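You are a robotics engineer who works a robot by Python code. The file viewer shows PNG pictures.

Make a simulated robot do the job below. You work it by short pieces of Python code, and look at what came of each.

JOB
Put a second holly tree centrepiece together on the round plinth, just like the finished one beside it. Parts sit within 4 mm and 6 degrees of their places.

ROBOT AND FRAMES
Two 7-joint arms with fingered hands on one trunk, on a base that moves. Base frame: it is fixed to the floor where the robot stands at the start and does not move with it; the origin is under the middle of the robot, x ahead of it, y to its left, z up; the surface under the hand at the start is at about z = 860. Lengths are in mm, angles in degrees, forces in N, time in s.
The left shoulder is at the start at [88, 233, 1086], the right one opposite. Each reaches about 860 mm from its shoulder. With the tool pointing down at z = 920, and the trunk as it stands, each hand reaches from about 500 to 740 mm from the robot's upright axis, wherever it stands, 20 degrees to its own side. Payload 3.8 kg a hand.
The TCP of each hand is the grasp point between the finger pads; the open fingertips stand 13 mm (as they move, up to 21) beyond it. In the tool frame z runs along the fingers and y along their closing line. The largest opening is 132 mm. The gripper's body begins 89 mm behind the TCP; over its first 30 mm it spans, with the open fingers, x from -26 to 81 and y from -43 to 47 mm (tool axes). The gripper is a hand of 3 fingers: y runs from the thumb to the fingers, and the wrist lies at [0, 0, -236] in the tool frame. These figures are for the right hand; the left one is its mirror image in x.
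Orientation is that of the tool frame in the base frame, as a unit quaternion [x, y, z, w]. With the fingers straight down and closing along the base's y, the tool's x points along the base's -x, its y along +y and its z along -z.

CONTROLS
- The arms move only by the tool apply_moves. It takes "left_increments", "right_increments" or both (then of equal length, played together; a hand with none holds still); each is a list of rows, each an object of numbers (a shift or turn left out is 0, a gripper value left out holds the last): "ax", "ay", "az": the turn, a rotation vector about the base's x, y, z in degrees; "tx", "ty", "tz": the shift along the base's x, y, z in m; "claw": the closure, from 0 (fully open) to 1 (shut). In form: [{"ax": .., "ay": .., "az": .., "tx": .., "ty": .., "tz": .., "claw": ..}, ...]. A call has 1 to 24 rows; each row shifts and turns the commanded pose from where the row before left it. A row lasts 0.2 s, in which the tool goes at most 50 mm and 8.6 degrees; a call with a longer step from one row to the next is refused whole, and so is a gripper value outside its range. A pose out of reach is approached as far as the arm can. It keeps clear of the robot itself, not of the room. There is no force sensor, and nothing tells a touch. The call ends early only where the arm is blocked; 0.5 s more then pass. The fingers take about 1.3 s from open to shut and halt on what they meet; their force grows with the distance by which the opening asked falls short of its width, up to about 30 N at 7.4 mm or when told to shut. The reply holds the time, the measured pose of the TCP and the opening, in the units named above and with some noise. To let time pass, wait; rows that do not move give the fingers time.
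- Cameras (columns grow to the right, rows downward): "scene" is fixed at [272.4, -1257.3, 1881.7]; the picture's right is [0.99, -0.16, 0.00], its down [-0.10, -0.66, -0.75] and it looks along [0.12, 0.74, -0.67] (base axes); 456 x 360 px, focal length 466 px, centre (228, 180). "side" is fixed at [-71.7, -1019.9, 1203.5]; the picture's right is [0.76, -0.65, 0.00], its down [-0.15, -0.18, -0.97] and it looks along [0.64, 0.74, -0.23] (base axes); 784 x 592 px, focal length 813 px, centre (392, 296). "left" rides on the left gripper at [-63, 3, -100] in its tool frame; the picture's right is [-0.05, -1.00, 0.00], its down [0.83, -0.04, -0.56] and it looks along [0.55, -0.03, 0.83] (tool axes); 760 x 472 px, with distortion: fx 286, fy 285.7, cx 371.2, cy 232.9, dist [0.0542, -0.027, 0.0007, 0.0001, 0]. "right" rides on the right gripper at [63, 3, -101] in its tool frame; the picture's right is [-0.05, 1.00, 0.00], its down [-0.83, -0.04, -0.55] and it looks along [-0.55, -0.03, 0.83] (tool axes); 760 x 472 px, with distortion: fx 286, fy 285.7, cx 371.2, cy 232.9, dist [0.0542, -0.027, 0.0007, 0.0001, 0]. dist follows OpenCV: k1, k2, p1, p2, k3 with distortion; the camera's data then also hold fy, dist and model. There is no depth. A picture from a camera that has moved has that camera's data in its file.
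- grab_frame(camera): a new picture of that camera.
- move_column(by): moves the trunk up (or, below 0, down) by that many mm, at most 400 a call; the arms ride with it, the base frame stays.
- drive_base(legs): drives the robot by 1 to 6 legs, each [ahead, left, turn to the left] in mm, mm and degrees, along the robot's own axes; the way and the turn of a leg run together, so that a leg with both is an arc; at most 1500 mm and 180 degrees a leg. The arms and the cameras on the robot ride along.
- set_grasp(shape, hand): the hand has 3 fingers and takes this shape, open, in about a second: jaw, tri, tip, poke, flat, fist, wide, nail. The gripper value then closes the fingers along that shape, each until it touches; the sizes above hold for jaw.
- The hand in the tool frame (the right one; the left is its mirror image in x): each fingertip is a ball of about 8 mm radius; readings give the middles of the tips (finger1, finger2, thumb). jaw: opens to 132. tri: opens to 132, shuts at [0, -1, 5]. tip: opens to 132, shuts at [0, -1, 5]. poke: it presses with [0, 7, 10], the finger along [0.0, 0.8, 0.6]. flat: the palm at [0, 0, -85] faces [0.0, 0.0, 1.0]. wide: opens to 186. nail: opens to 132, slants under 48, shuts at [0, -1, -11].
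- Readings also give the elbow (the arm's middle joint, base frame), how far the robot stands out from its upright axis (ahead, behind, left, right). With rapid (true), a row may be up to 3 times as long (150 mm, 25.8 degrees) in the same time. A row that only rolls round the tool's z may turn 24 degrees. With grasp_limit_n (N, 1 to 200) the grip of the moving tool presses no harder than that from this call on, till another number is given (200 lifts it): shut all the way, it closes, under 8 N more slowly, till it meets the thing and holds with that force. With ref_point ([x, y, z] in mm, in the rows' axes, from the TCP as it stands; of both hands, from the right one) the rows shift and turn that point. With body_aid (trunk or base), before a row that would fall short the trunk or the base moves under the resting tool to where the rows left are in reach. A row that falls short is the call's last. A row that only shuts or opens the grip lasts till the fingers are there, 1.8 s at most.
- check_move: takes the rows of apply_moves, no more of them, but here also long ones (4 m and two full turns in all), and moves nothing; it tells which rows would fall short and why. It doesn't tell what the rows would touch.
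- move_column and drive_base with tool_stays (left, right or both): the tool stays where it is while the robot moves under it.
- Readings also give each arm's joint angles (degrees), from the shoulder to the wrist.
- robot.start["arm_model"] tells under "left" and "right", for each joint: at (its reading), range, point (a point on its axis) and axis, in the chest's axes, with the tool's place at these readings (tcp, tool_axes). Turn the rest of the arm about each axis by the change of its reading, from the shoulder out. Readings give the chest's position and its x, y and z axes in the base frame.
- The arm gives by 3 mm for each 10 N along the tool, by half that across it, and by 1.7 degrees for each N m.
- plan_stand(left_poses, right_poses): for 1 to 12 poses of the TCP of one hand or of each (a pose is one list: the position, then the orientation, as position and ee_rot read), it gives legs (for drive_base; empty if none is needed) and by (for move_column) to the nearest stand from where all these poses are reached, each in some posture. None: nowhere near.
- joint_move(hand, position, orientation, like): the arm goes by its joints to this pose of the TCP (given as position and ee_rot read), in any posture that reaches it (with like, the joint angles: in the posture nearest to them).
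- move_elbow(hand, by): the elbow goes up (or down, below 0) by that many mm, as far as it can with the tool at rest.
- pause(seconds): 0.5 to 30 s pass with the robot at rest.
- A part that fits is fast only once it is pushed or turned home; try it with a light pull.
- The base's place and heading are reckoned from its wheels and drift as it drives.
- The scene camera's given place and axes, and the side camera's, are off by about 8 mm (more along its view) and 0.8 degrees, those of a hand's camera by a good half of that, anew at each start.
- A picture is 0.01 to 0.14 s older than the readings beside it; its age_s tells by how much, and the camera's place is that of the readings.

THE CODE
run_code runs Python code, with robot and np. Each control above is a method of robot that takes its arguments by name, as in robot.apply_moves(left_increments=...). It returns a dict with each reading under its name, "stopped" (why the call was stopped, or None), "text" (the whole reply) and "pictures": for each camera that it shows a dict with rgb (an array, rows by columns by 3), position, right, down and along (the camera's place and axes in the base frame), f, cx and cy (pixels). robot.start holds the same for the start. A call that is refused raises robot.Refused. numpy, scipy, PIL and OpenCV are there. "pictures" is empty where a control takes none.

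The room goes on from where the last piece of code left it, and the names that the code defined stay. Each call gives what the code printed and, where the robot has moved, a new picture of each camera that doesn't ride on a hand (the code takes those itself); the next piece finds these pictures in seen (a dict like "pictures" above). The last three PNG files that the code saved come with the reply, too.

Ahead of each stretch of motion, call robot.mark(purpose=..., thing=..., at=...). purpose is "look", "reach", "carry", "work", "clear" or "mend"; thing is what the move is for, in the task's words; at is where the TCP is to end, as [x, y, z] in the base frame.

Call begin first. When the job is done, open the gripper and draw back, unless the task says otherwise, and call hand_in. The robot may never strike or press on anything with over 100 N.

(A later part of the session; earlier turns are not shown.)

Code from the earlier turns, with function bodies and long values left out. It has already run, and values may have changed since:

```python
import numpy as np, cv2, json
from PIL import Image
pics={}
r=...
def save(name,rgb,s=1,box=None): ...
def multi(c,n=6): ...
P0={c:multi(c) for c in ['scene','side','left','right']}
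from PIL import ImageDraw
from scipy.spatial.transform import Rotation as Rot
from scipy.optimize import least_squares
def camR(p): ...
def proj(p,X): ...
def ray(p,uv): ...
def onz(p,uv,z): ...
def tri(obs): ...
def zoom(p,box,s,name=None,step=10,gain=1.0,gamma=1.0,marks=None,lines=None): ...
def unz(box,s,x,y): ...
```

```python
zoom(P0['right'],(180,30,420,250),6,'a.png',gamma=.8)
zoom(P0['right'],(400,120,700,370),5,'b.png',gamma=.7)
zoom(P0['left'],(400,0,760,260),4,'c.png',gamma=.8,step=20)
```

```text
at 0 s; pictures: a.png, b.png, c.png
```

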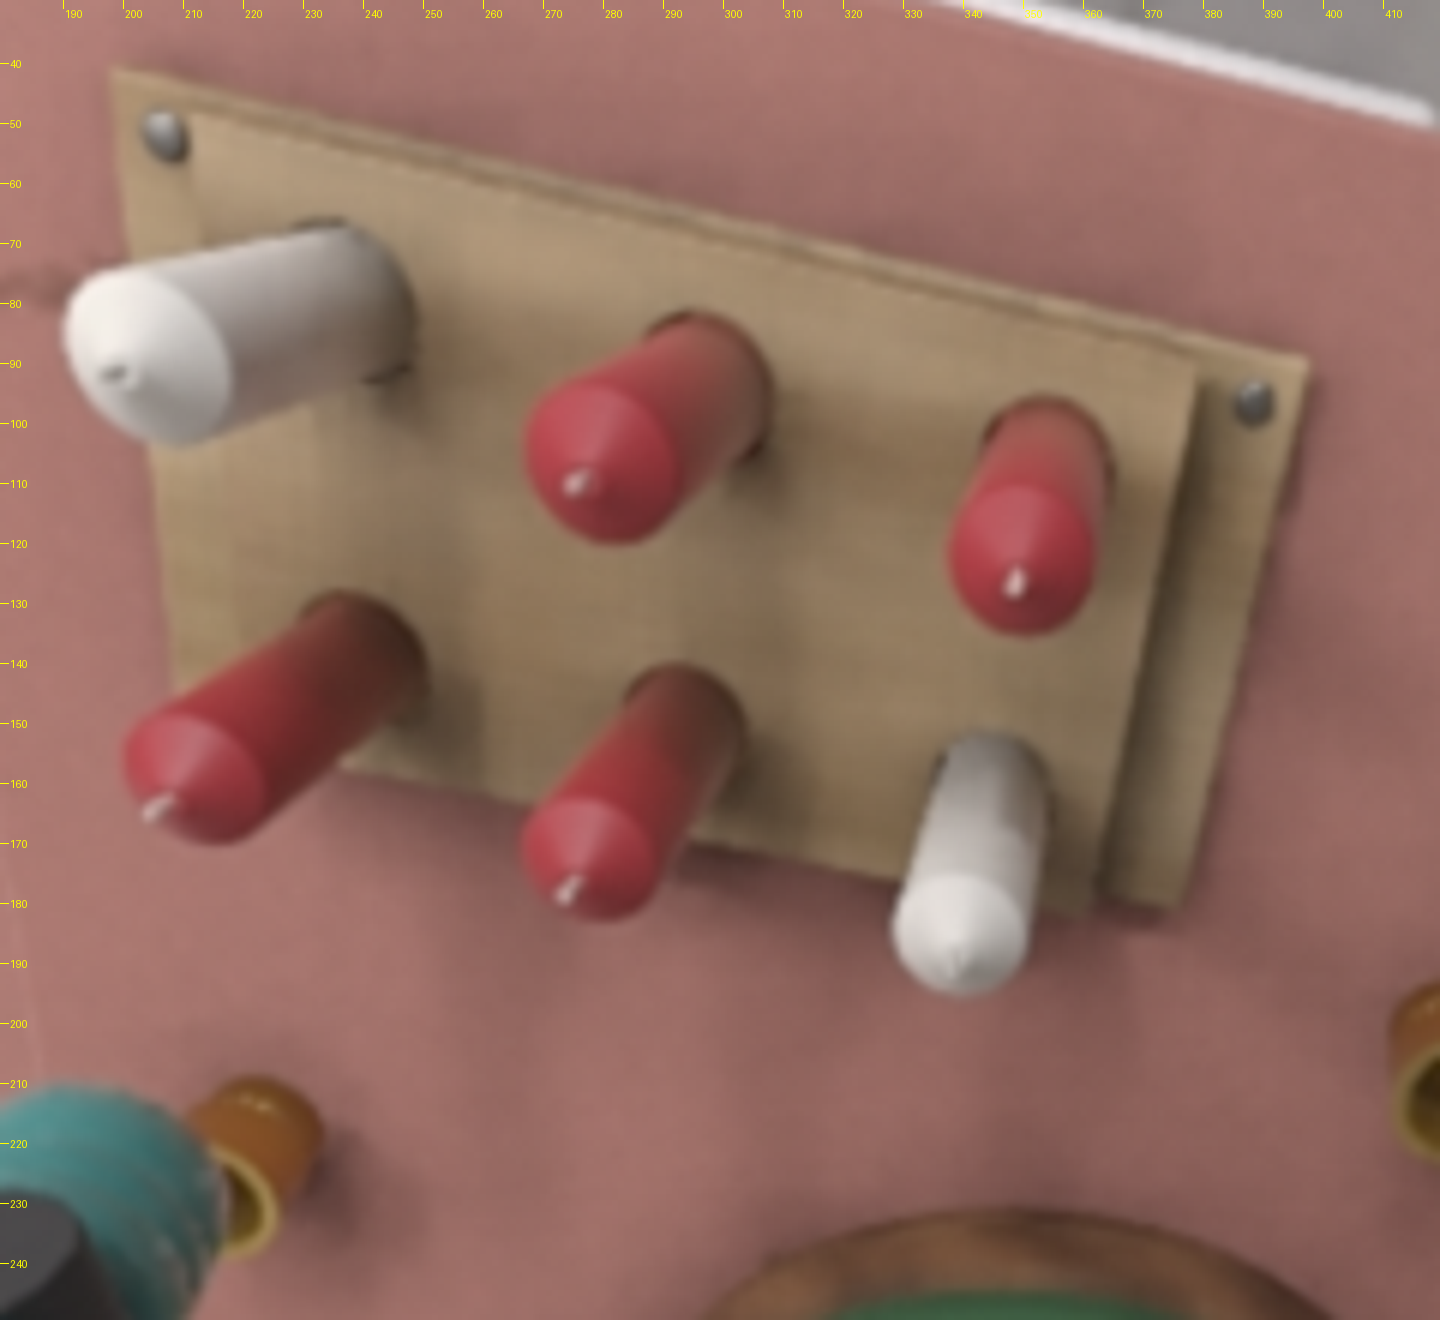

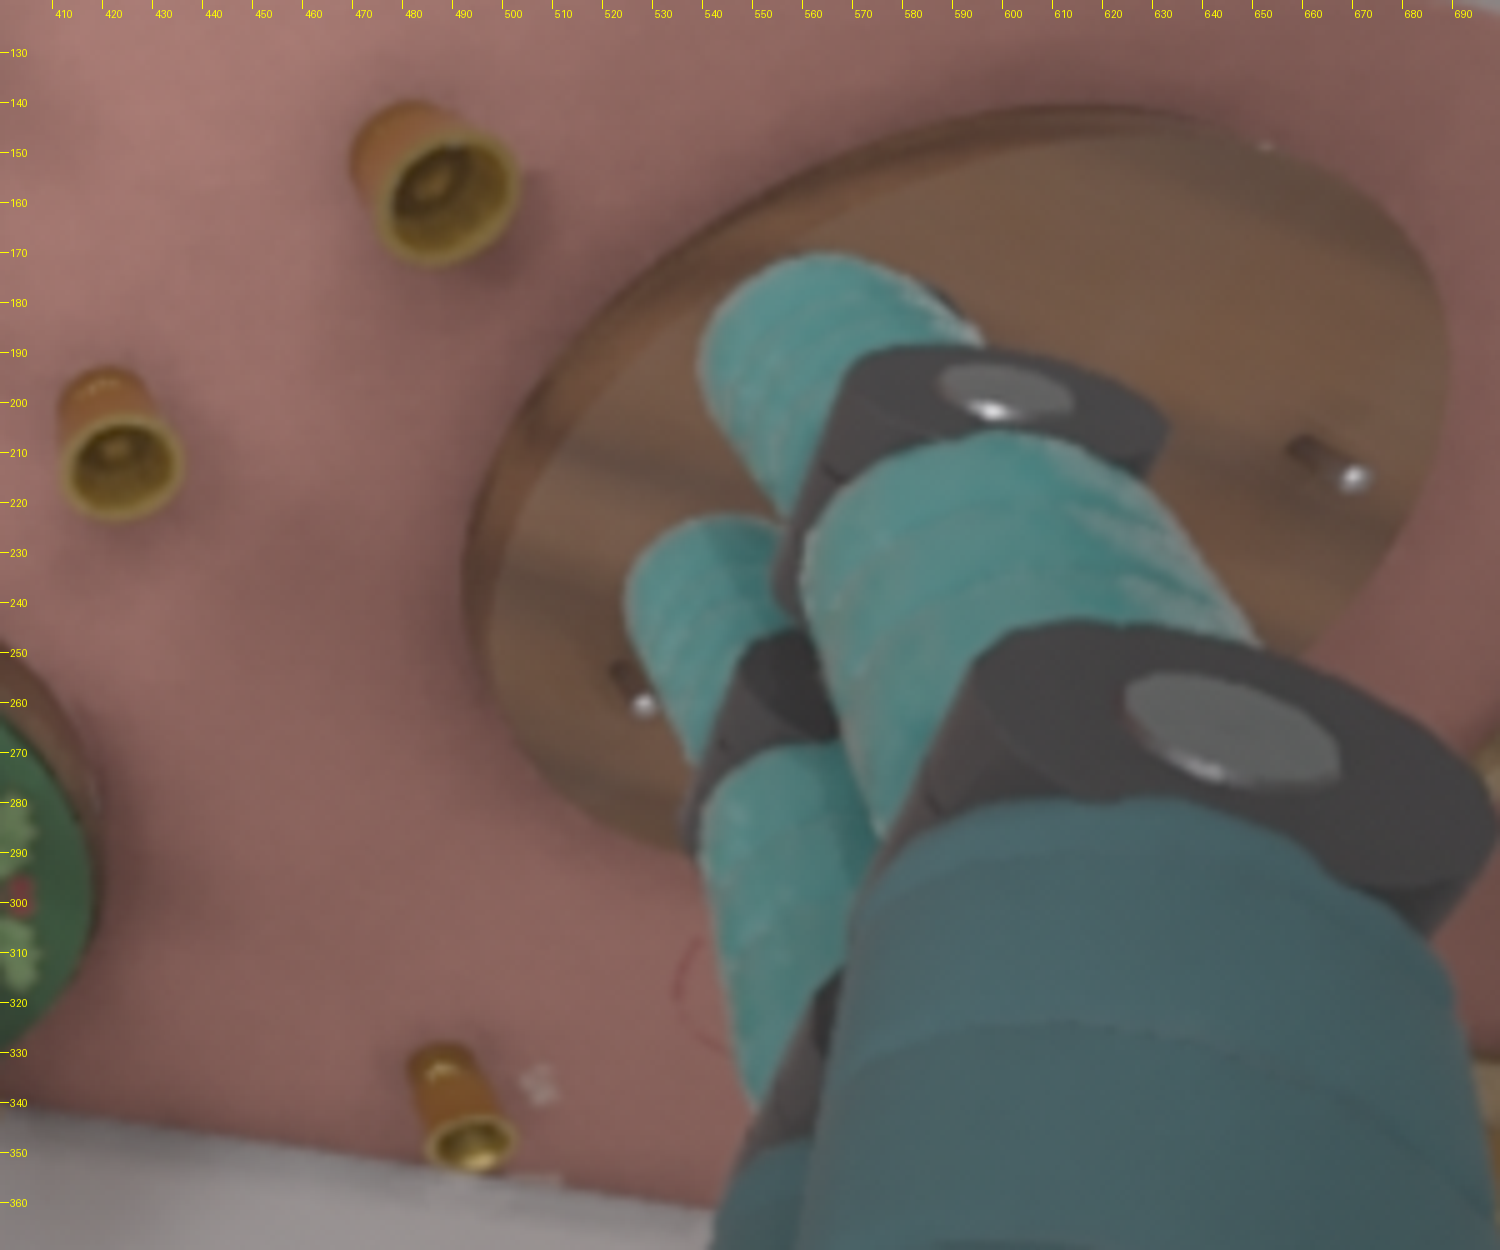

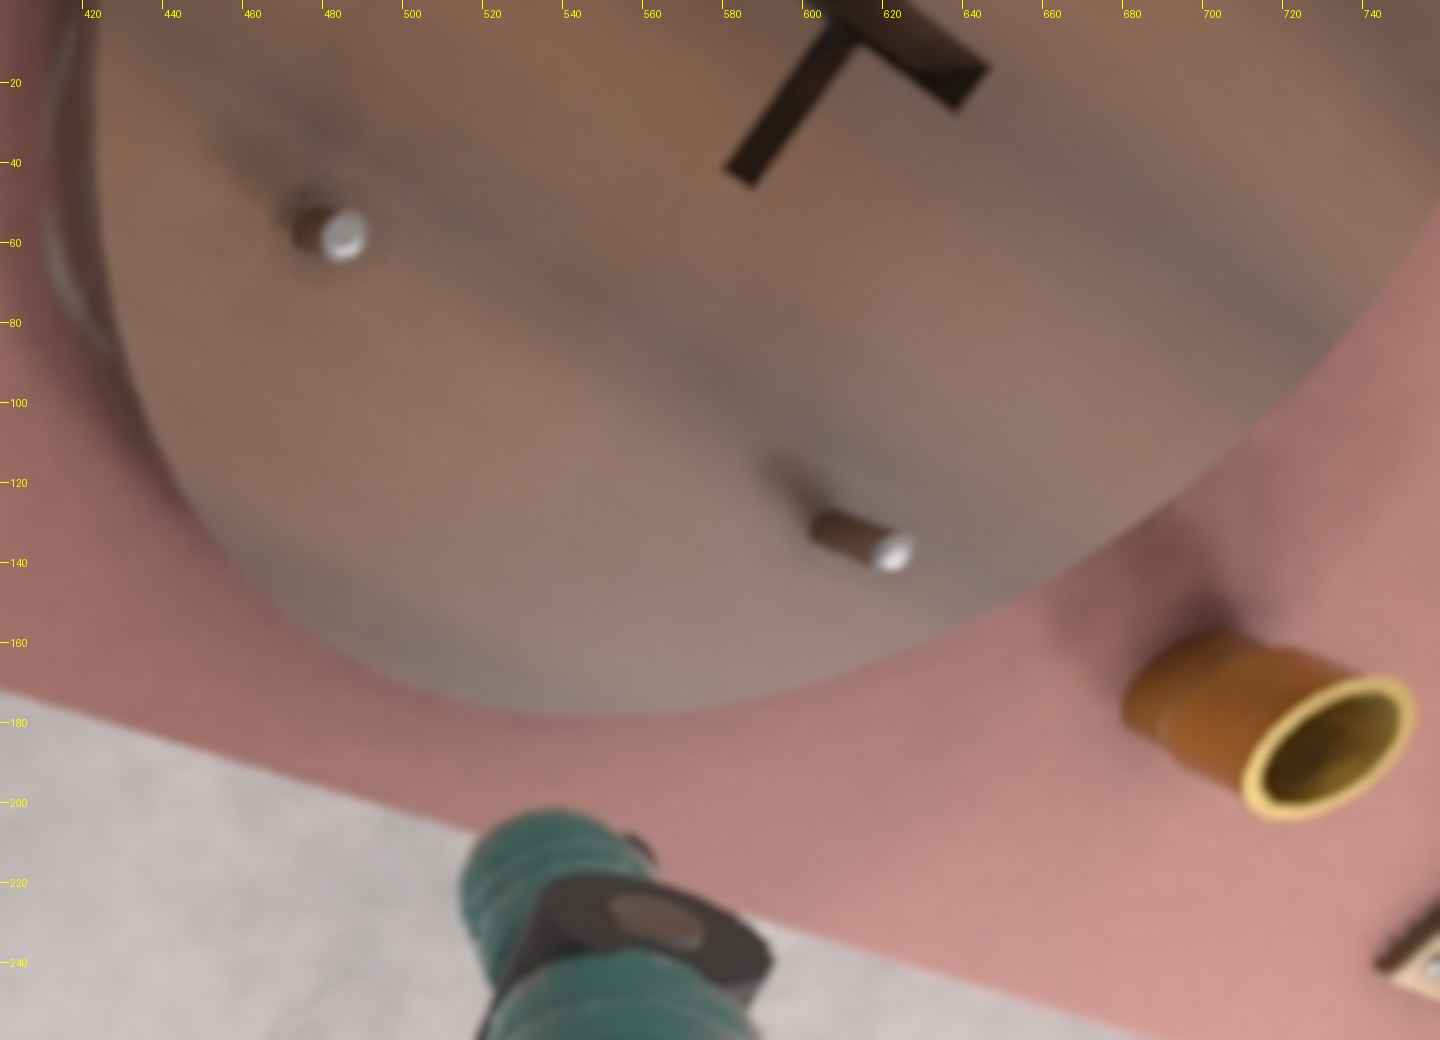

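```python
zoom(P0['side'],(175,275,425,430),6,'a.png',gamma=.7)
zoom(P0['side'],(320,360,545,570),6,'b.png',gamma=.8)
zoom(P0['side'],(470,290,680,520),6,'c.png',gamma=.8)
```

```text
at 0 s; pictures: a.png, b.png, c.png
```

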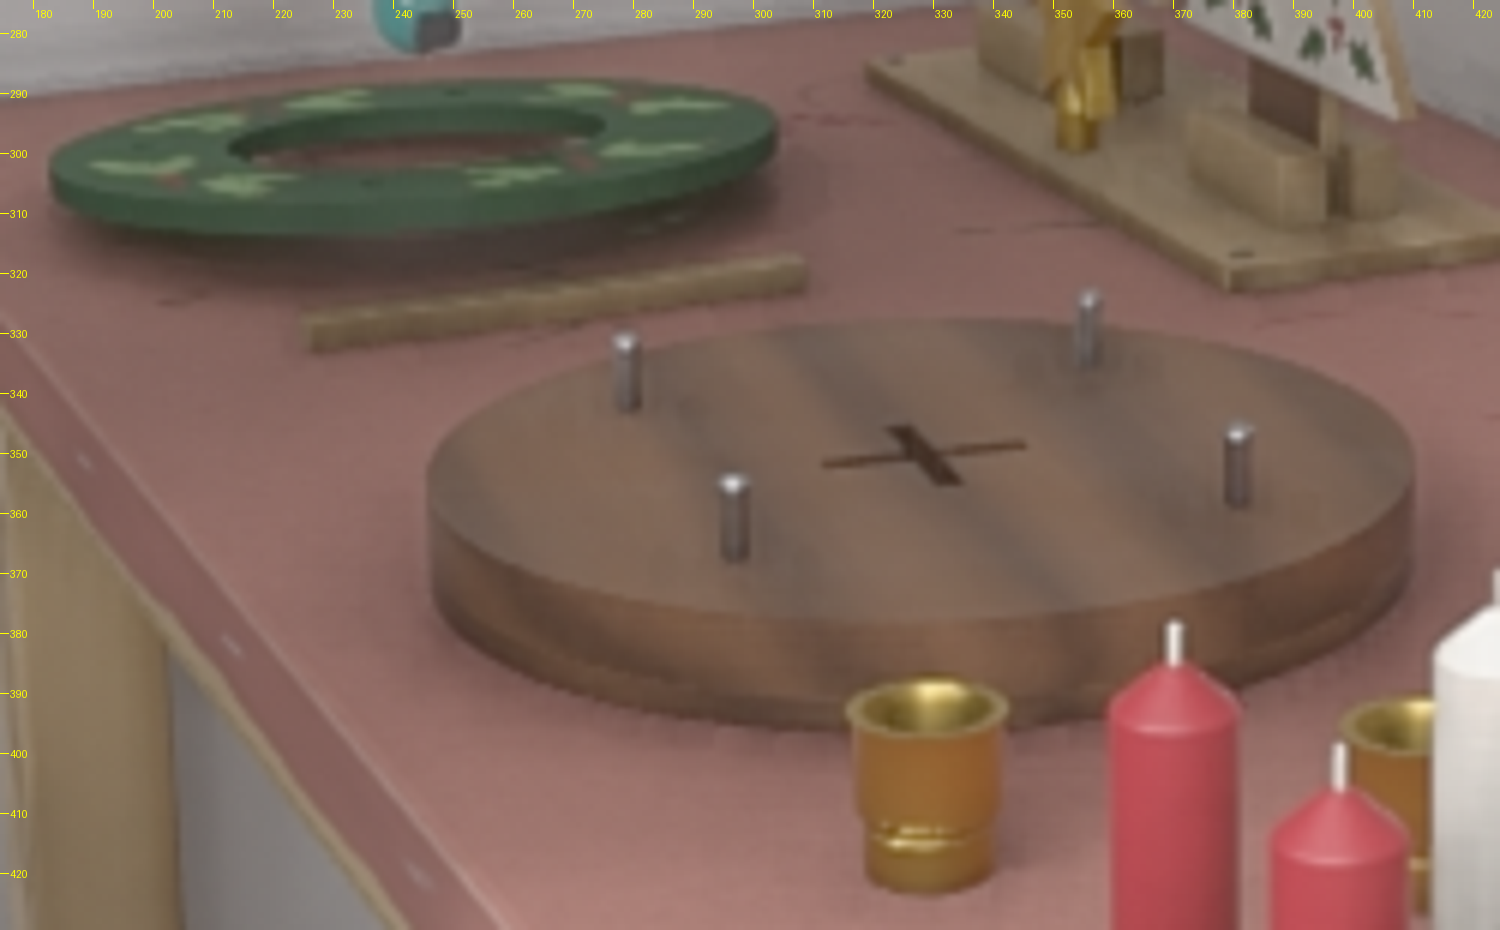

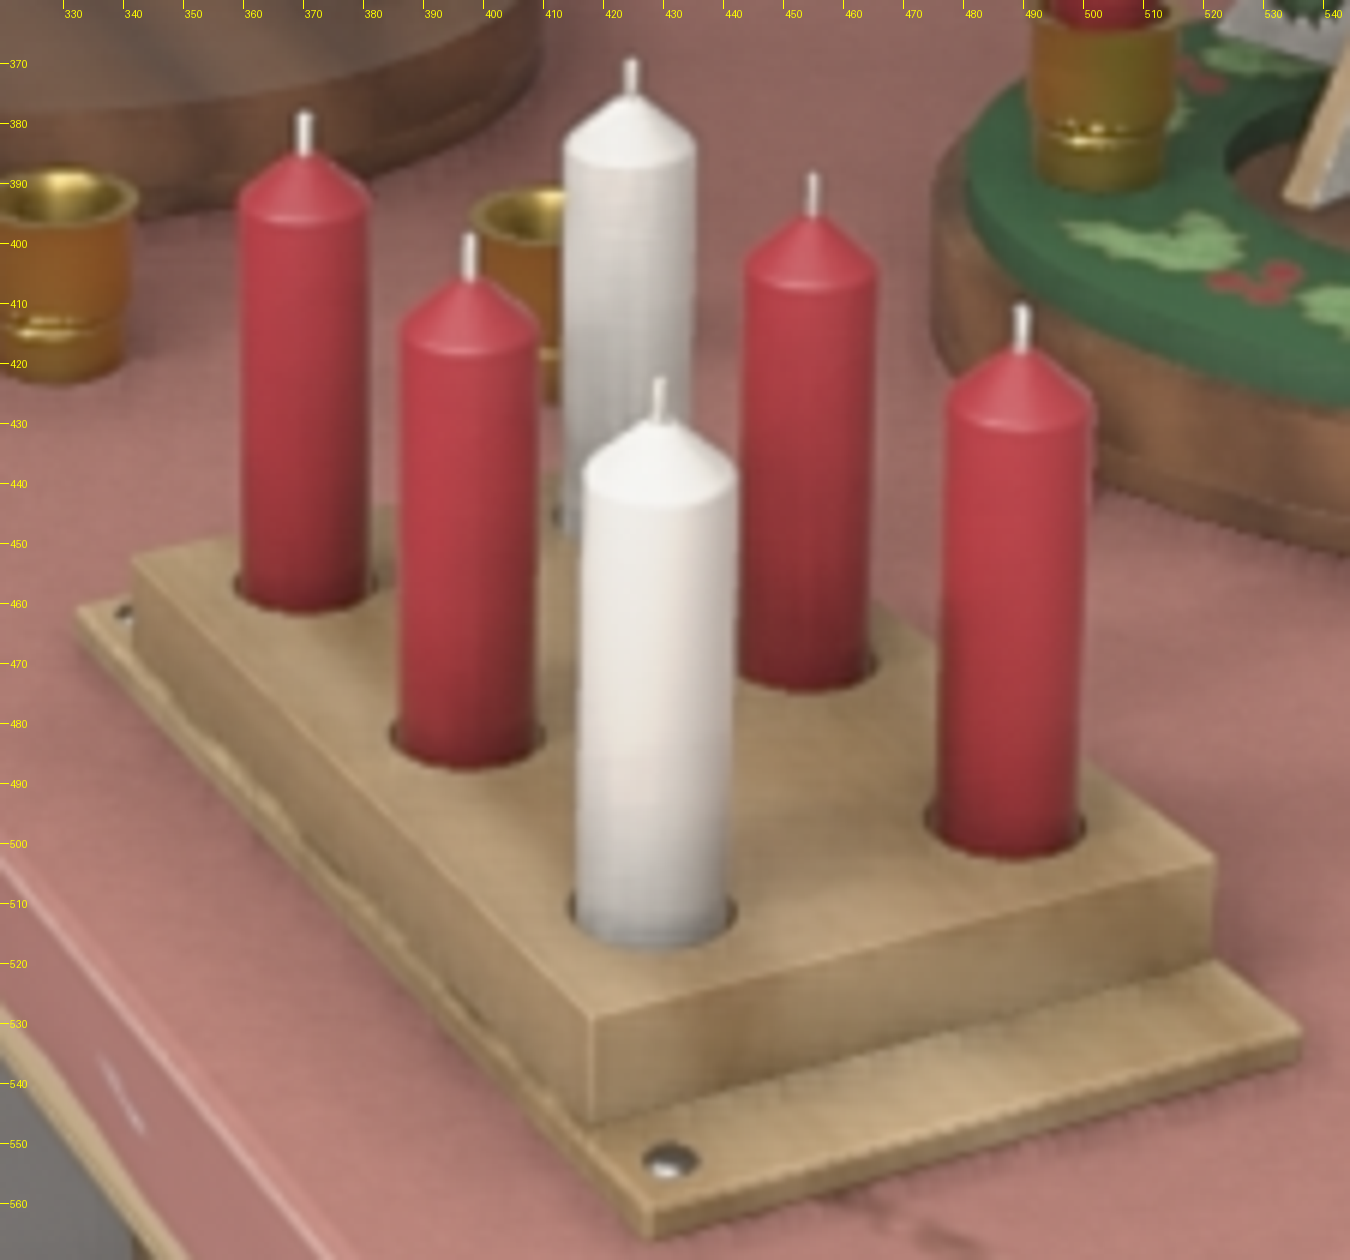

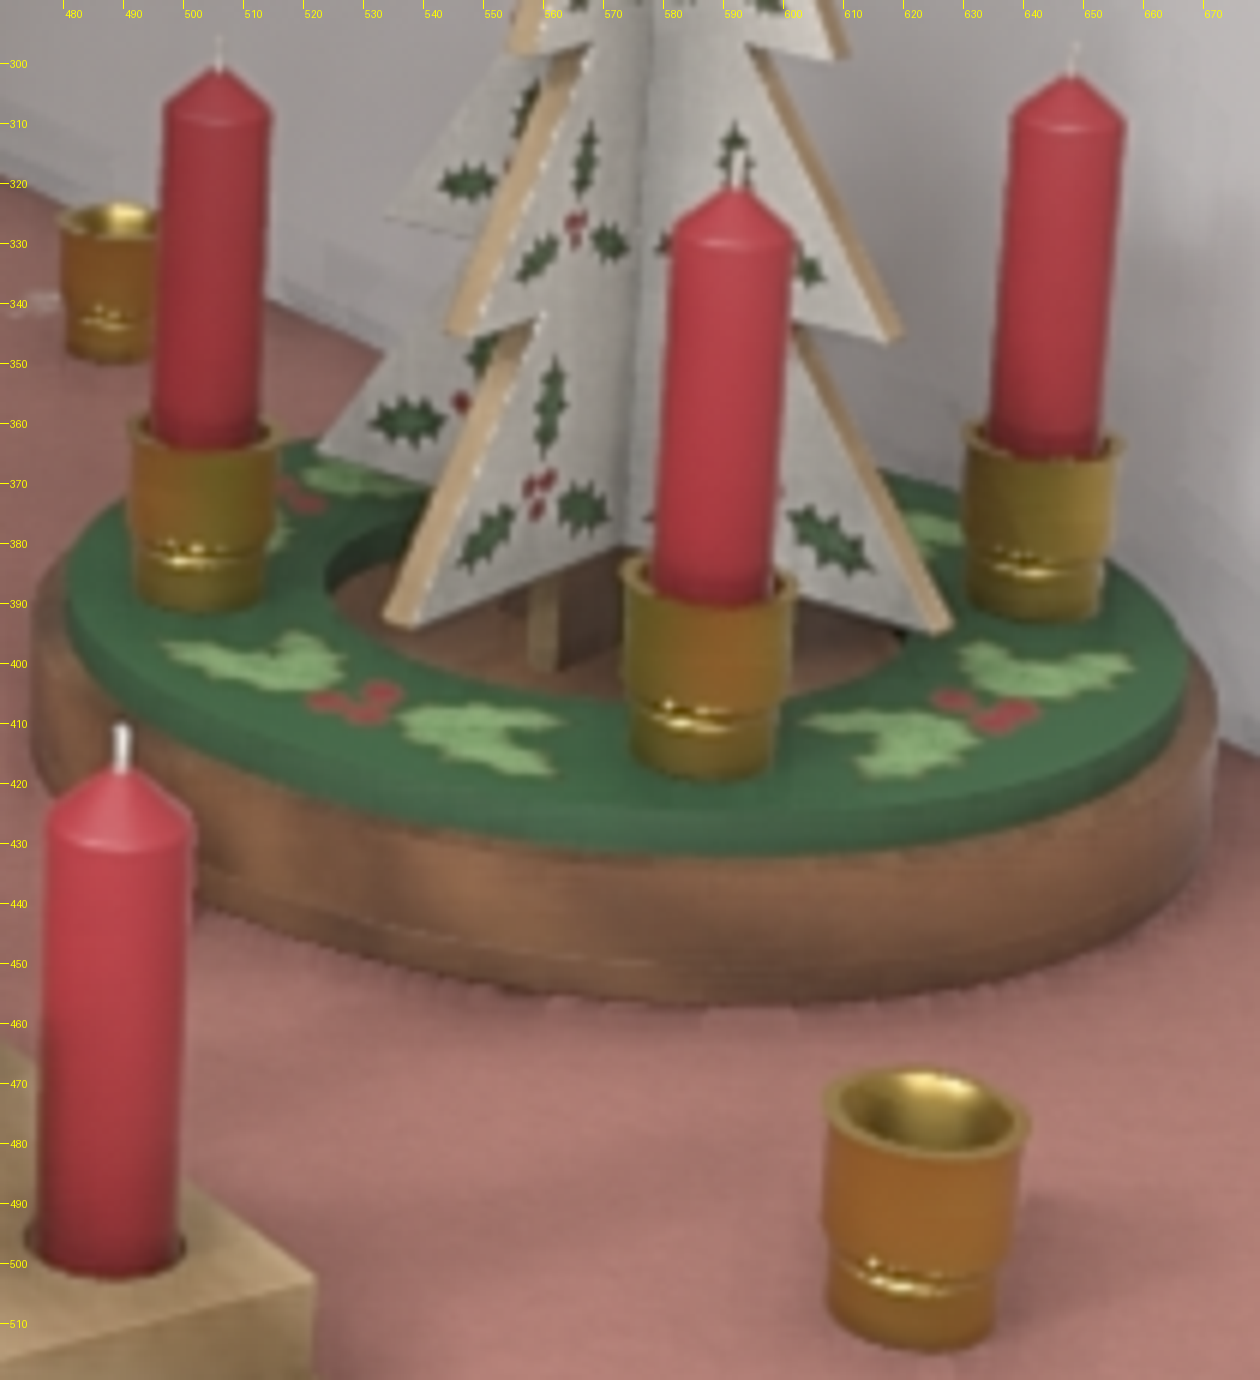

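```python
st=robot.start
def tool(r,h): return np.array(r[h+'_position'],float),Rot.from_quat(r[h+'_ee_rot'])
V={}  # views
for c in P0: V[c+'0']=dict(P0[c],cam=c)
for h in ['left','right']:
    V[h+'0']['tool']=tool(st,h)
OBS=[] # (view,point,uv,sigma)
def add(view,box,s,d,sig=0.5):
    for k,(x,y) in d.items(): OBS.append((view,k,np.array(unz(box,s,x,y)),sig))
add('scene0',(205,100),10,dict(pNW=(314,797),pNE=(638,849),pSW=(239,1022),pSE=(586,1077),cross=(446,968),ts1=(931,703),ts2=(920,294)),.4)
add('side0',(175,275),6,dict(pNW=(627,339),pNE=(1089,296),pSW=(733,481),pSE=(1238,431),bNW=(628,408),bNE=(1087,364),bSW=(735,557),bSE=(1238,503),cross=(924,455),ts1=(1241,254),ts2=(896,62),cup1=(927,708)),.4)
add('right0',(400,120),5,dict(pNW=(1354,478),bNW=(1301,447),pSE=(644,705),bSE=(621,670),cup1=(449,197),cup2=(122,467),cup3=(469,1144)),.6)
add('left0',(400,0),4,dict(pNW=(345,236),bNW=(312,230),pSW=(893,552),bSW=(824,524),cup1=(1329,748),cs2=(1436,966)),.7)
add('right0',(180,30),6,dict(R1=(1015,590),R2=(574,487),W1=(112,375),R3=(563,896),R4=(149,816),cs1=(165,135),cs2=(1254,402),k1=(110,68),k2=(1309,358)),.5)
add('side0',(320,360),6,dict(R1=(305,115),R2=(469,236),W1=(659,380),R3=(813,175),R4=(1021,307),cs1=(670,1158),k1=(650,1210),k2=(75,608)),.4)
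add('scene0',(180,190),8,dict(R1=(245,523),R2=(222,662),R4=(380,827),R3=(399,677),cs1=(143,1066),cup2=(551,443),cup4=(752,1081),m1=(868,316),m2=(973,567),m3=(1299,516)),.5)
add('side0',(470,290),6,dict(m1=(219,37),m2=(738,155),m3=(1075,44),cup4=(927,1113),cup3=(111,221)),.5)
KNOWN={}
for h in ['left','right']:
    p,R=tool(st,h)
    for i,t in enumerate(st[h+'_fingertips']): KNOWN[h+str(i)+'_0']=p+R.apply(t)
for k,X in KNOWN.items(): print(k,X.round(1),proj(P0['side'],X).round(1),proj(P0['scene'],X).round(1),proj(P0[k[:-3]],X).round(1))
zoom(P0['side'],(165,200,445,295),5,'a.png',marks=[proj(P0['side'],X)[0] for X in KNOWN.values()])
names=sorted({o[1] for o in OBS})
for n in names:
    o=[(V[v],uv) for v,k,uv,s in OBS if k==n]
    if len(o)>1:
        X,e=tri(o); print(n,X.round(1),e)
```

```text
left0_0 [443.9  -7.7 982. ] [[195.3 265. ]] [[220.4 129.1]] [[179.8 181.6]]
left1_0 [419.9  -6.7 981.5] [[178.9 267.5]] [[213.1 129.7]] [[196.  232.4]]
left2_0 [ 431.7 -157.6  982.2] [[244.  284.1]] [[223.4 157.6]] [[549.2 226. ]]
right0_0 [ 357.8 -397.6 1083. ] [[304. 233.]] [[208.3 188.6]] [[560.9 181. ]]
right1_0 [ 382.3 -397.9 1082.6] [[325.5 230.7]] [[218.  187.7]] [[541.8 232.6]]
right2_0 [ 370.  -547.2 1084.3] [[422.9 252.1]] [[221.8 231.5]] [[196.1 226.2]]
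R1 [ 354.8 -496.2  959.9] [[-9.9, -10.0], [-1.0, 7.2], [3.2, -4.6]]
R2 [ 340.8 -549.1  958.7] [[-10.7, -10.0], [-0.6, 8.9], [3.3, -4.4]]
R3 [ 393.2 -563.4  959.8] [[-9.4, -8.3], [-0.2, 7.6], [3.2, -4.6]]
R4 [ 379.3 -616.4  959.1] [[-10.3, -8.8], [0.5, 8.6], [3.4, -4.5]]
W1 [ 333.6 -594.   961.1] [[-0.5, 1.1], [-0.9, 0.4]]
bNW [ 489.8 -142.   890.4] [[-0.1, 1.1], [2.9, -0.9], [3.9, -4.1]]
bSE [ 546.4 -285.2  893.3] [[0.7, -0.2], [0.4, -0.5]]
bSW [ 452.2 -235.9  889. ] [[-1.3, 0.4], [2.7, -2.1]]
cross [ 492.7 -254.4  904.8] [[-0.9, -1.0], [3.1, 1.8]]
cs1 [ 304.3 -628.7  868. ] [[-8.9, -7.8], [-0.8, 11.3], [3.5, -4.3]]
cs2 [ 355.9 -453.6  863. ] [[1.3, -0.8], [0.4, -1.2]]
cup1 [ 418.8 -347.8  892.9] [[-0.4, 3.3], [2.8, 0.4], [6.2, 0.2]]
cup2 [ 470.2 -421.6  887.5] [[-5.2, -9.2], [3.0, -3.4]]
cup3 [ 729.8 -295.2  903.5] [[0.2, -0.8], [0.8, -0.6]]
cup4 [ 467.5 -689.3  906.7] [[-1.0, -2.2], [5.8, 3.9]]
k1 [ 302.3 -627.3  870.2] [[-0.2, 0.7], [-0.7, 0.2]]
k2 [ 349.8 -445.5  872.4] [[-0.2, 0.3], [-0.2, 0.0]]
m1 [ 543.9 -491.4 1008. ] [[-1.1, -1.6], [4.2, 2.5]]
m2 [ 550.4 -592.  1006.4] [[-1.1, -1.8], [4.6, 2.8]]
m3 [ 652.1 -587.9 1006.9] [[-1.3, -2.1], [5.0, 2.9]]
pNE [ 557.2 -227.6  920.8] [[-1.0, -1.1], [3.1, 1.8]]
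pNW [ 483.9 -148.6  900.7] [[3.4, -5.2], [-1.2, 7.0], [-3.6, -7.0], [10.4, 8.5]]
pSE [ 529.7 -304.6  915.5] [[0.7, -4.3], [0.5, 0.7], [-9.4, -6.5]]
pSW [ 441.7 -250.2  896.8] [[3.0, -3.7], [-1.6, 11.5], [7.0, 11.6]]
ts1 [ 676.5 -138.5  890.4] [[-1.2, -1.4], [3.6, 2.1]]
ts2 [732.4  81.1 893.1] [[-1.1, -1.1], [2.9, 1.7]]
at 0 s; pictures: a.png
```

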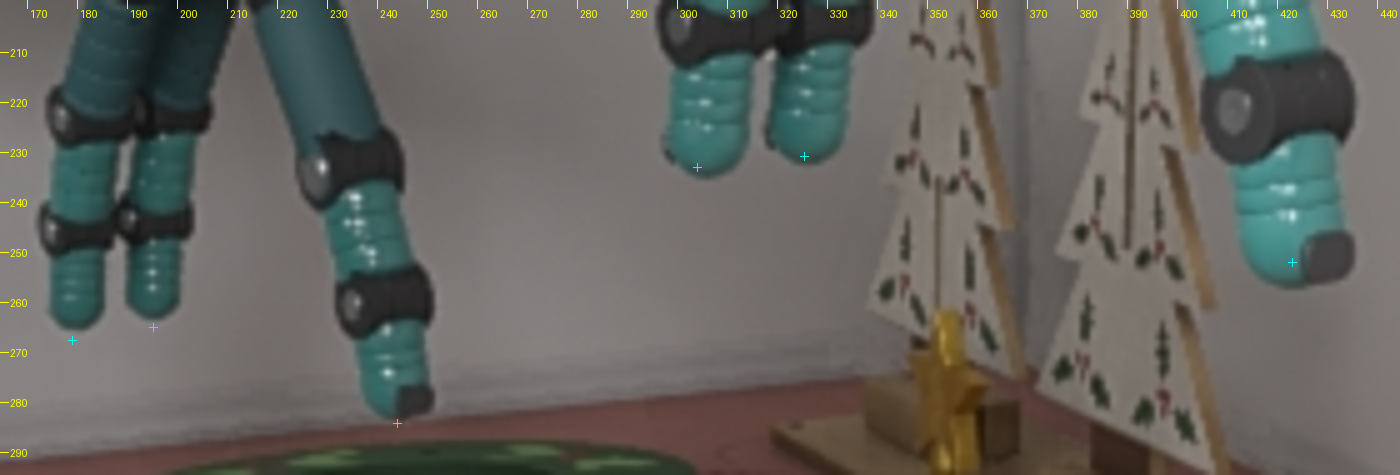

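```python
from scipy.ndimage import map_coordinates, gaussian_filter
def samp(img,uv):
    uv=np.asarray(uv); 
    if img.ndim==2: return map_coordinates(img,[uv[...,1],uv[...,0]],order=1,mode='nearest')
    return np.stack([map_coordinates(img[...,c],[uv[...,1],uv[...,0]],order=1,mode='nearest') for c in range(img.shape[2])],-1)
def tealness(rgb):
    rgb=np.asarray(rgb,float); return rgb[...,1]-rgb[...,0]
def tipedge(p,c,rmin,rmax,a0,a1,n=12):
    T=tealness(p['rgb']); out=[]
    for a in np.radians(np.linspace(a0,a1,n)):
        rs=np.arange(rmin,rmax,0.1); uv=np.array(c)+rs[:,None]*np.array([np.cos(a),np.sin(a)])
        t=samp(T,uv); g=np.gradient(gaussian_filter(t,4)); i=np.argmin(g)
        out.append(uv[i])
    return np.array(out)
SPH=[]
def addsph(view,key,c,rmin,rmax,a0,a1):
    e=tipedge(V[view],c,rmin,rmax,a0,a1); SPH.append((view,key,e)); return e
m=[]
m+=list(addsph('side0','left1_0',(180,260),2,8,0,180))
m+=list(addsph('side0','left0_0',(195.3,258),2,8,0,180))
m+=list(addsph('side0','left2_0',(243,277),3,9,95,180))
m+=list(addsph('side0','right0_0',(306.3,227),4,11,0,130))
m+=list(addsph('side0','right1_0',(326.2,224.5),4,11,0,130))
m+=list(addsph('side0','right2_0',(422.5,247),5,13,85,175))
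zoom(P0['side'],(165,200,445,295),5,'a.png',marks=m)
m=[]
m+=list(addsph('right0','right0_0',(561,192),12,32,150,290))
m+=list(addsph('right0','right1_0',(543,240),10,28,160,290))
m+=list(addsph('right0','right2_0',(195,232),12,30,250,370))
zoom(P0['right'],(150,150,620,280),3,'b.png',marks=m+[proj(P0['right'],KNOWN['right%d_0'%i])[0] for i in range(3)])
m=[]
m+=list(addsph('left0','left0_0',(178,181),12,32,250,390))
m+=list(addsph('left0','left1_0',(196,229),10,28,260,380))
m+=list(addsph('left0','left2_0',(536,222),12,30,170,285))
zoom(P0['left'],(130,140,600,270),3,'c.png',marks=m+[proj(P0['left'],KNOWN['left%d_0'%i])[0] for i in range(3)])
```

```text
at 0 s; pictures: a.png, b.png, c.png
```

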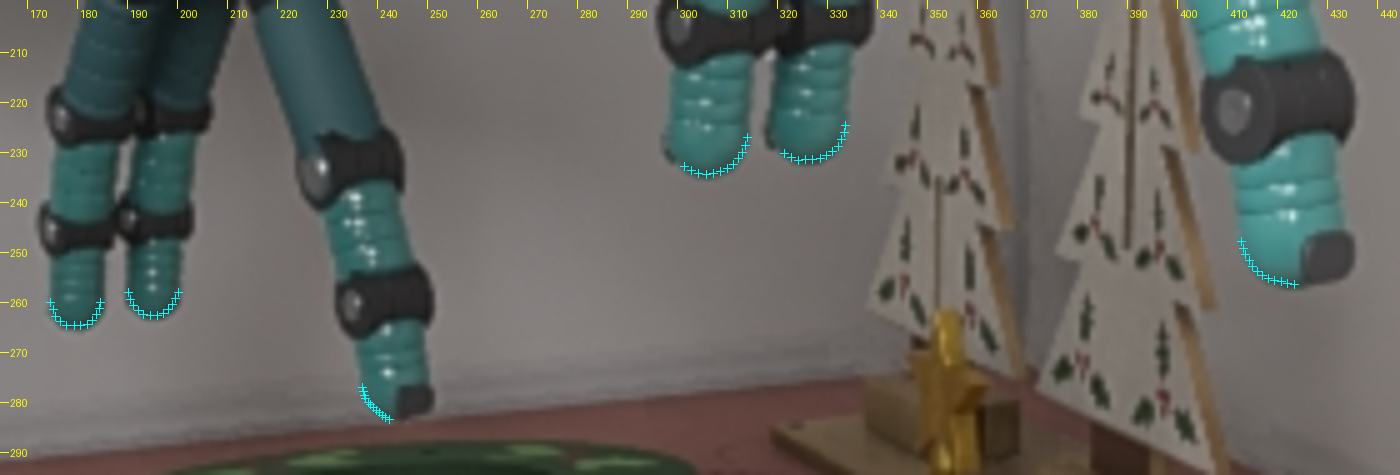

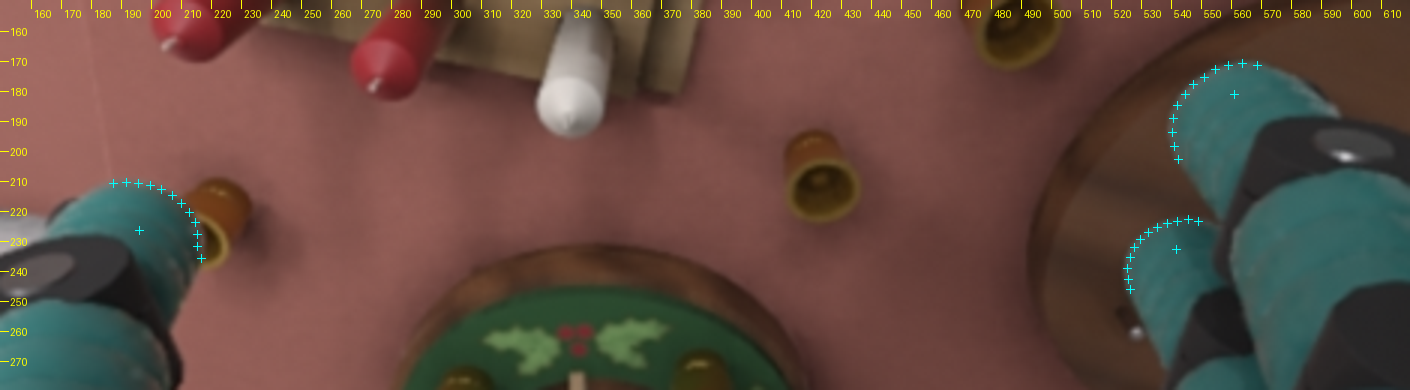

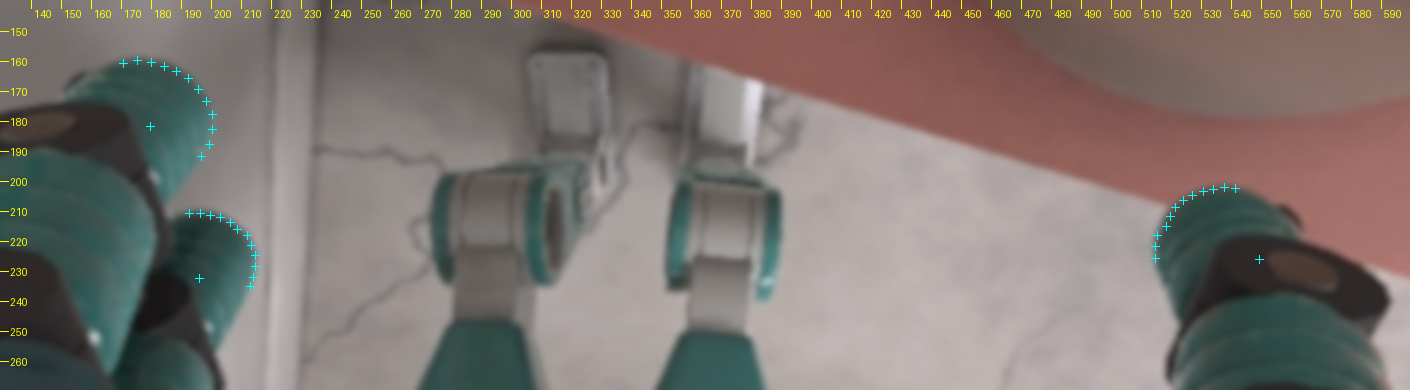

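```python
def adj(p,d):
    # d: 3 shift (camera axes, mm), 3 rotvec (deg, camera axes)
    R=camR(p); q=dict(p)
    q['position']=np.asarray(p['position'],float)+np.asarray(d[:3])@R
    R2=Rot.from_rotvec(np.radians(d[3:6])).as_matrix().T@R
    q['right'],q['down'],q['along']=R2
    return q
CAL={c:np.zeros(6) for c in ['scene','side','left','right']}
PT={}; DV={}
def cal(p,c=None): return adj(p,CAL[c or p['cam']])
def rays(p,uv):
    uv=np.atleast_2d(np.asarray(uv,float))
    xd=(uv[:,0]-p['cx'])/p['f']; yd=(uv[:,1]-p['cy'])/p.get('fy',p['f'])
    x,y=xd.copy(),yd.copy()
    if 'dist' in p:
        k1,k2,p1,p2,k3=p['dist']
        for i in range(12):
            r2=x*x+y*y; d=1+k1*r2+k2*r2*r2+k3*r2**3
            x,y=(xd-2*p1*x*y-p2*(r2+2*x*x))/d,(yd-p1*(r2+2*y*y)-2*p2*x*y)/d
    d=np.stack([x,y,np.ones_like(x)],1)@camR(p)
    return d/np.linalg.norm(d,axis=1)[:,None]
EQZ=[['pNW','pNE','pSW','pSE'],['bNW','bNE','bSW','bSE','cross'],['R1','R2','R3','R4','W1'],['cup1','cup2','cup3','cup4'],['m1','m2','m3'],['cs1','cs2'],['ts1','ts2'],['k1','k2']]
def extra(P):
    r=[]
    for k in ['NW','NE','SW','SE']:
        r+=list((P['p'+k][:2]-P['b'+k][:2])/0.1)
    c=P['cross'][:2]; a=P['pNW'][:2]-c
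    J=np.array([[0,1],[-1,0]])
    for k in ['NE','SE','SW']:
        a=J@a; r+=list((P['p'+k][:2]-c-a)/0.2)
    return r
EXTRA=[extra]
def BA(verbose=True):
    global CAL,PT,DV,RAD
    names=sorted({o[1] for o in OBS}); cams=list(CAL)
    hv=[v for v in V if V[v]['cam'] in('left','right') and (any(o[0]==v for o in OBS))]
    for n in names:
        if n not in PT:
            o=[(cal(V[v]),uv) for v,k,uv,s in OBS if k==n]
            PT[n]=tri(o)[0] if len(o)>1 else onz(o[0][0],o[0][1],885)
    kn=sorted({s[1] for s in SPH})
    x0=np.concatenate([CAL[c] for c in cams]+[DV.get(v,np.zeros(6)) for v in hv]+[PT[n] for n in names]+[np.zeros(3*len(kn)),[8,8.5]])
    byv={}
    for o in OBS: byv.setdefault(o[0],[]).append(o)
    def un(x):
        C={c:x[6*i:6*i+6] for i,c in enumerate(cams)}; o=24
        D={v:x[o+6*i:o+6*i+6] for i,v in enumerate(hv)}; o+=6*len(hv)
        P={n:x[o+3*i:o+3*i+3] for i,n in enumerate(names)}; o+=3*len(names)
        K={n:x[o+3*i:o+3*i+3] for i,n in enumerate(kn)}
        return C,D,P,K,x[-2:]
    def res(x,rep=False):
        C,D,P,K,rad=un(x); r=[]
        W={v:adj(V[v],C[V[v]['cam']]+D.get(v,0)) for v in set(byv)|{s[0] for s in SPH}}
        for c in cams:
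            s=np.array([6,6,9,.6,.6,.6]) if c in('scene','side') else np.array([3,3,4.5,.4,.4,.4])
            r+=list(C[c]/s)
        for v in hv: r+=list(D[v]/np.array([.4,.4,.4,.1,.1,.1]))
        for v,os_ in byv.items():
            e=proj(W[v],[P[o[1]] for o in os_])-np.array([o[2] for o in os_])
            r+=list((e/np.array([o[3] for o in os_])[:,None]).ravel())
            if rep: print(v,'rms',np.sqrt((e**2).mean()).round(2),{o[1]:ee.round(1).tolist() for o,ee in zip(os_,e) if np.abs(ee).max()>0.9})
        for v,k,e in SPH:
            X=KNOWN[k]+K[k]-W[v]['position']; d=rays(W[v],e)
            dist=np.linalg.norm(np.cross(d,X),axis=1)-(rad[1] if '2_' in k else rad[0])
            r+=list(dist/(1.0 if V[v]['cam'] in('left','right') else 1.5))
            if rep: print(' sph',v,k,dist.mean().round(2),dist.std().round(2),K[k].round(1))
        for k in kn: r+=list(K[k]/0.5)
        r+=list((rad-8)/0.7)
        for g in EQZ:
            z=np.array([P[n][2] for n in g if n in P]); r+=list((z-z.mean())/0.15)
        for f in EXTRA: r+=f(P)
        return np.array(r)
    s=least_squares(res,x0,loss='soft_l1',f_scale=2.0,max_nfev=30)
    C,D,P,K,RAD=un(s.x); CAL=C; DV=D; PT.update(P)
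    cov=np.linalg.pinv(s.jac.T@s.jac); sd=un(np.sqrt(np.diag(cov)))
    if verbose:
        res(s.x,True); print('rad',RAD)
        for c in cams: print(c,C[c].round(2),sd[0][c].round(2))
        for n in names: print(n,P[n].round(1),sd[2][n].round(1))
def VV(v): return adj(V[v],CAL[V[v]['cam']]+DV.get(v,0))
BA()
```

```text
scene0 rms 2.13 {'pNW': [0.3, -0.9], 'pNE': [0.6, -1.3], 'pSW': [0.3, -1.1], 'pSE': [-0.0, -1.1], 'cross': [-0.0, -1.0], 'ts1': [-5.3, 1.6], 'ts2': [-5.4, 2.5], 'R1': [1.5, -0.4], 'R2': [1.5, -0.2], 'R4': [1.9, -0.0], 'R3': [1.7, -0.3], 'cs1': [1.5, 0.9], 'cup2': [0.6, -1.2], 'cup4': [-1.6, 2.3], 'm1': [-4.3, 2.3], 'm2': [-3.8, 1.9], 'm3': [-3.9, 1.2]}
side0 rms 0.68 {'bNE': [1.2, 0.4], 'ts1': [0.2, -2.4], 'cup1': [-1.0, -1.1], 'm2': [0.2, -1.9], 'm3': [0.2, -1.0], 'cup4': [-0.0, 1.6]}
right0 rms 0.5 {'pNW': [0.9, 1.0], 'bSE': [-0.9, -0.7], 'R4': [0.3, -1.1], 'k2': [-0.1, 1.1]}
left0 rms 2.19 {'pNW': [1.6, 1.3], 'bNW': [1.1, 1.1], 'pSW': [0.1, 1.1], 'bSW': [0.8, 1.4], 'cup1': [0.7, -1.5], 'cs2': [-1.2, -6.6]}
 sph side0 left1_0 -0.44 3.04 [-0.2 -1.1 -0.5]
 sph side0 left0_0 -0.95 3.0 [-0.4 -0.9 -0.7]
 sph side0 left2_0 -0.11 1.13 [-0.7 -0.7  3.3]
 sph side0 right0_0 -0.64 0.9 [ 0.5 -0.3  1.3]
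 sph side0 right1_0 -1.04 0.73 [-0.  -0.1  1.4]
 sph side0 right2_0 0.54 0.4 [-2.  -0.5  0. ]
 sph right0 right0_0 0.17 0.31 [ 0.5 -0.3  1.3]
 sph right0 right1_0 0.19 0.15 [-0.  -0.1  1.4]
 sph right0 right2_0 0.04 0.91 [-2.  -0.5  0. ]
 sph left0 left0_0 0.28 0.4 [-0.4 -0.9 -0.7]
 sph left0 left1_0 0.25 0.4 [-0.2 -1.1 -0.5]
 sph left0 left2_0 -0.39 0.78 [-0.7 -0.7  3.3]
rad [6.99601835 6.39189229]
scene [ 1.78 -0.38  3.68  0.62  0.37  0.78] [5.09 4.89 5.82 0.21 0.21 0.34]
side [-5.    3.63 -6.26 -0.01  0.34  0.22] [1.86 1.58 3.54 0.1  0.12 0.14]
left [ 6.49  4.32 -6.63 -0.24 -0.38  1.31] [0.99 1.02 0.97 0.33 0.22 0.25]
right [-0.22 -0.64 -2.1   0.61 -0.51 -0.12] [0.78 0.78 0.96 0.21 0.18 0.16]
R1 [ 358.1 -491.7  959.7] [0.8 0.7 0.9]
R2 [ 343.1 -545.3  959.7] [0.9 0.8 0.9]
R3 [ 396.2 -560.   959.7] [1.  0.9 0.9]
R4 [ 381.4 -613.4  959.7] [1.1 1.1 0.9]
W1 [ 328.6 -598.1  959.5] [1.  1.  0.9]
bNE [ 581.9 -193.1  891.1] [0.9 1.  0.9]
bNW [ 485.  -151.7  891. ] [0.6 0.8 0.9]
bSE [ 541.  -290.5  891.1] [0.9 0.9 0.9]
bSW [ 444.  -249.   890.9] [0.7 0.8 0.9]
cross [ 512.9 -221.   891. ] [0.7 0.8 0.9]
cs1 [ 304.6 -626.3  870.1] [1.3 1.1 1.2]
cs2 [ 350.3 -457.7  870.2] [1.  0.9 1.3]
cup1 [ 410.9 -356.4  897.8] [0.9 0.9 1.1]
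cup2 [ 471.1 -420.3  897.8] [1.2 1.  1.1]
cup3 [ 729.2 -297.8  897.8] [2.4 1.9 1.1]
cup4 [ 472.1 -682.1  898. ] [2.5 2.  1.1]
k1 [ 295.8 -632.1  868.7] [1.3 1.2 1.2]
k2 [ 345.6 -448.   868.8] [1.  0.8 1.2]
m1 [ 544.6 -486.8 1005.4] [5.  4.3 1.8]
m2 [ 550.8 -588.4 1005.3] [5.  3.6 1.8]
m3 [ 652.9 -584.8 1005.4] [5.3 3.4 1.8]
pNE [ 581.9 -193.1  906.5] [0.9 1.  0.9]
pNW [ 485.  -151.7  906.4] [0.6 0.8 0.9]
pSE [ 540.8 -290.5  906.4] [0.9 0.9 0.9]
pSW [ 443.9 -249.   906.4] [0.7 0.7 0.9]
ts1 [ 675.5 -135.1  892.7] [7.8 9.1 4.6]
ts2 [733.   85.1 892.7] [11.6 15.7  4.6]
at 0 s; pictures: none, as the robot has not moved
```

```python
import time
_ls=least_squares
from scipy import optimize as _o
def least_squares(f,x0,**k):
    k.pop('max_nfev',None); k.setdefault('x_scale','jac')
    if k.get('loss'):
        k2=dict(k); k2.pop('loss'); k2.pop('f_scale',None)
        x0=_o.least_squares(f,x0,max_nfev=15,**k2).x
    return _o.least_squares(f,x0,max_nfev=40,**k)
t=time.time(); BA(); print(time.time()-t)
```

```text
scene0 rms 0.17 {}
side0 rms 0.16 {}
right0 rms 0.3 {}
left0 rms 0.23 {}
 sph side0 left1_0 -0.48 0.34 [ 0.3 -0.2  0.1]
 sph side0 left0_0 -0.09 0.43 [-0.3  0.1  0.1]
 sph side0 left2_0 -0.09 0.18 [-0.1  0.3 -0. ]
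 sph side0 right0_0 0.19 0.13 [ 0.5 -0.3 -0.1]
 sph side0 right1_0 -0.15 0.11 [-0.3  0.  -0. ]
 sph side0 right2_0 -0.01 0.13 [-0.1  0.1 -0.1]
 sph right0 right0_0 0.03 0.25 [ 0.5 -0.3 -0.1]
 sph right0 right1_0 0.09 0.1 [-0.3  0.  -0. ]
 sph right0 right2_0 0.07 0.16 [-0.1  0.1 -0.1]
 sph left0 left0_0 -0.09 0.09 [-0.3  0.1  0.1]
 sph left0 left1_0 0.11 0.12 [ 0.3 -0.2  0.1]
 sph left0 left2_0 0.08 0.29 [-0.1  0.3 -0. ]
rad [7.45328725 8.65855765]
scene [ 5.24 -7.31 -4.41  0.37  0.32 -0.3 ] [4.18 4.66 4.77 0.19 0.17 0.22]
side [-2.7  -1.36 -5.49 -0.59  0.18 -0.17] [1.55 1.25 2.96 0.08 0.1  0.11]
left [ 2.85  1.22 -3.05 -0.3  -0.2   0.05] [0.83 0.92 0.9  0.31 0.19 0.17]
right [ 1.01 -2.29  2.57  0.3  -0.3  -0.5 ] [0.71 0.72 0.87 0.19 0.16 0.14]
R1 [ 360.4 -490.2  956.5] [0.6 0.7 0.8]
R2 [ 346.1 -543.6  956.5] [0.7 0.7 0.8]
R3 [ 399.4 -558.   956.5] [0.7 0.8 0.8]
R4 [ 385.3 -611.4  956.5] [0.8 0.9 0.8]
W1 [ 332.1 -596.2  956.4] [0.8 0.9 0.8]
bNE [ 585.8 -185.3  882.5] [0.7 0.7 0.7]
bNW [ 487.  -146.1  882.5] [0.5 0.6 0.7]
bSE [ 546.7 -284.3  882.5] [0.7 0.7 0.7]
bSW [ 447.7 -245.   882.5] [0.5 0.6 0.7]
cross [ 516.8 -215.2  882.5] [0.6 0.6 0.7]
cs1 [ 309.  -624.9  865.6] [1. 1. 1.]
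cs2 [ 353.4 -456.   865.6] [0.8 0.8 1.1]
cup1 [ 415.  -353.2  890. ] [0.7 0.7 0.8]
cup2 [ 476.4 -417.1  890. ] [1.  0.9 0.8]
cup3 [ 736.3 -291.2  890. ] [2.1 1.6 0.8]
cup4 [ 489.  -673.2  890. ] [1.4 1.5 0.8]
k1 [ 300.  -630.7  864.6] [1. 1. 1.]
k2 [ 347.9 -447.   864.6] [0.8 0.8 1. ]
m1 [ 567.5 -466.7  994.9] [1.6 1.7 0.9]
m2 [ 573.  -573.1  994.9] [1.7 1.6 0.9]
m3 [ 678.9 -568.7  994.9] [2.1 1.8 0.9]
pNE [ 585.8 -185.3  898.3] [0.7 0.7 0.7]
pNW [ 487.  -146.1  898.3] [0.5 0.6 0.7]
pSE [ 546.7 -284.3  898.3] [0.7 0.7 0.7]
pSW [ 447.7 -245.   898.4] [0.5 0.6 0.7]
ts1 [711.3 -91.  865.3] [2.1 2.7 1.4]
ts2 [771.9 142.3 865.3] [2.5 3.5 1.4]
3.4974822998046875
at 0 s; pictures: none, as the robot has not moved
```

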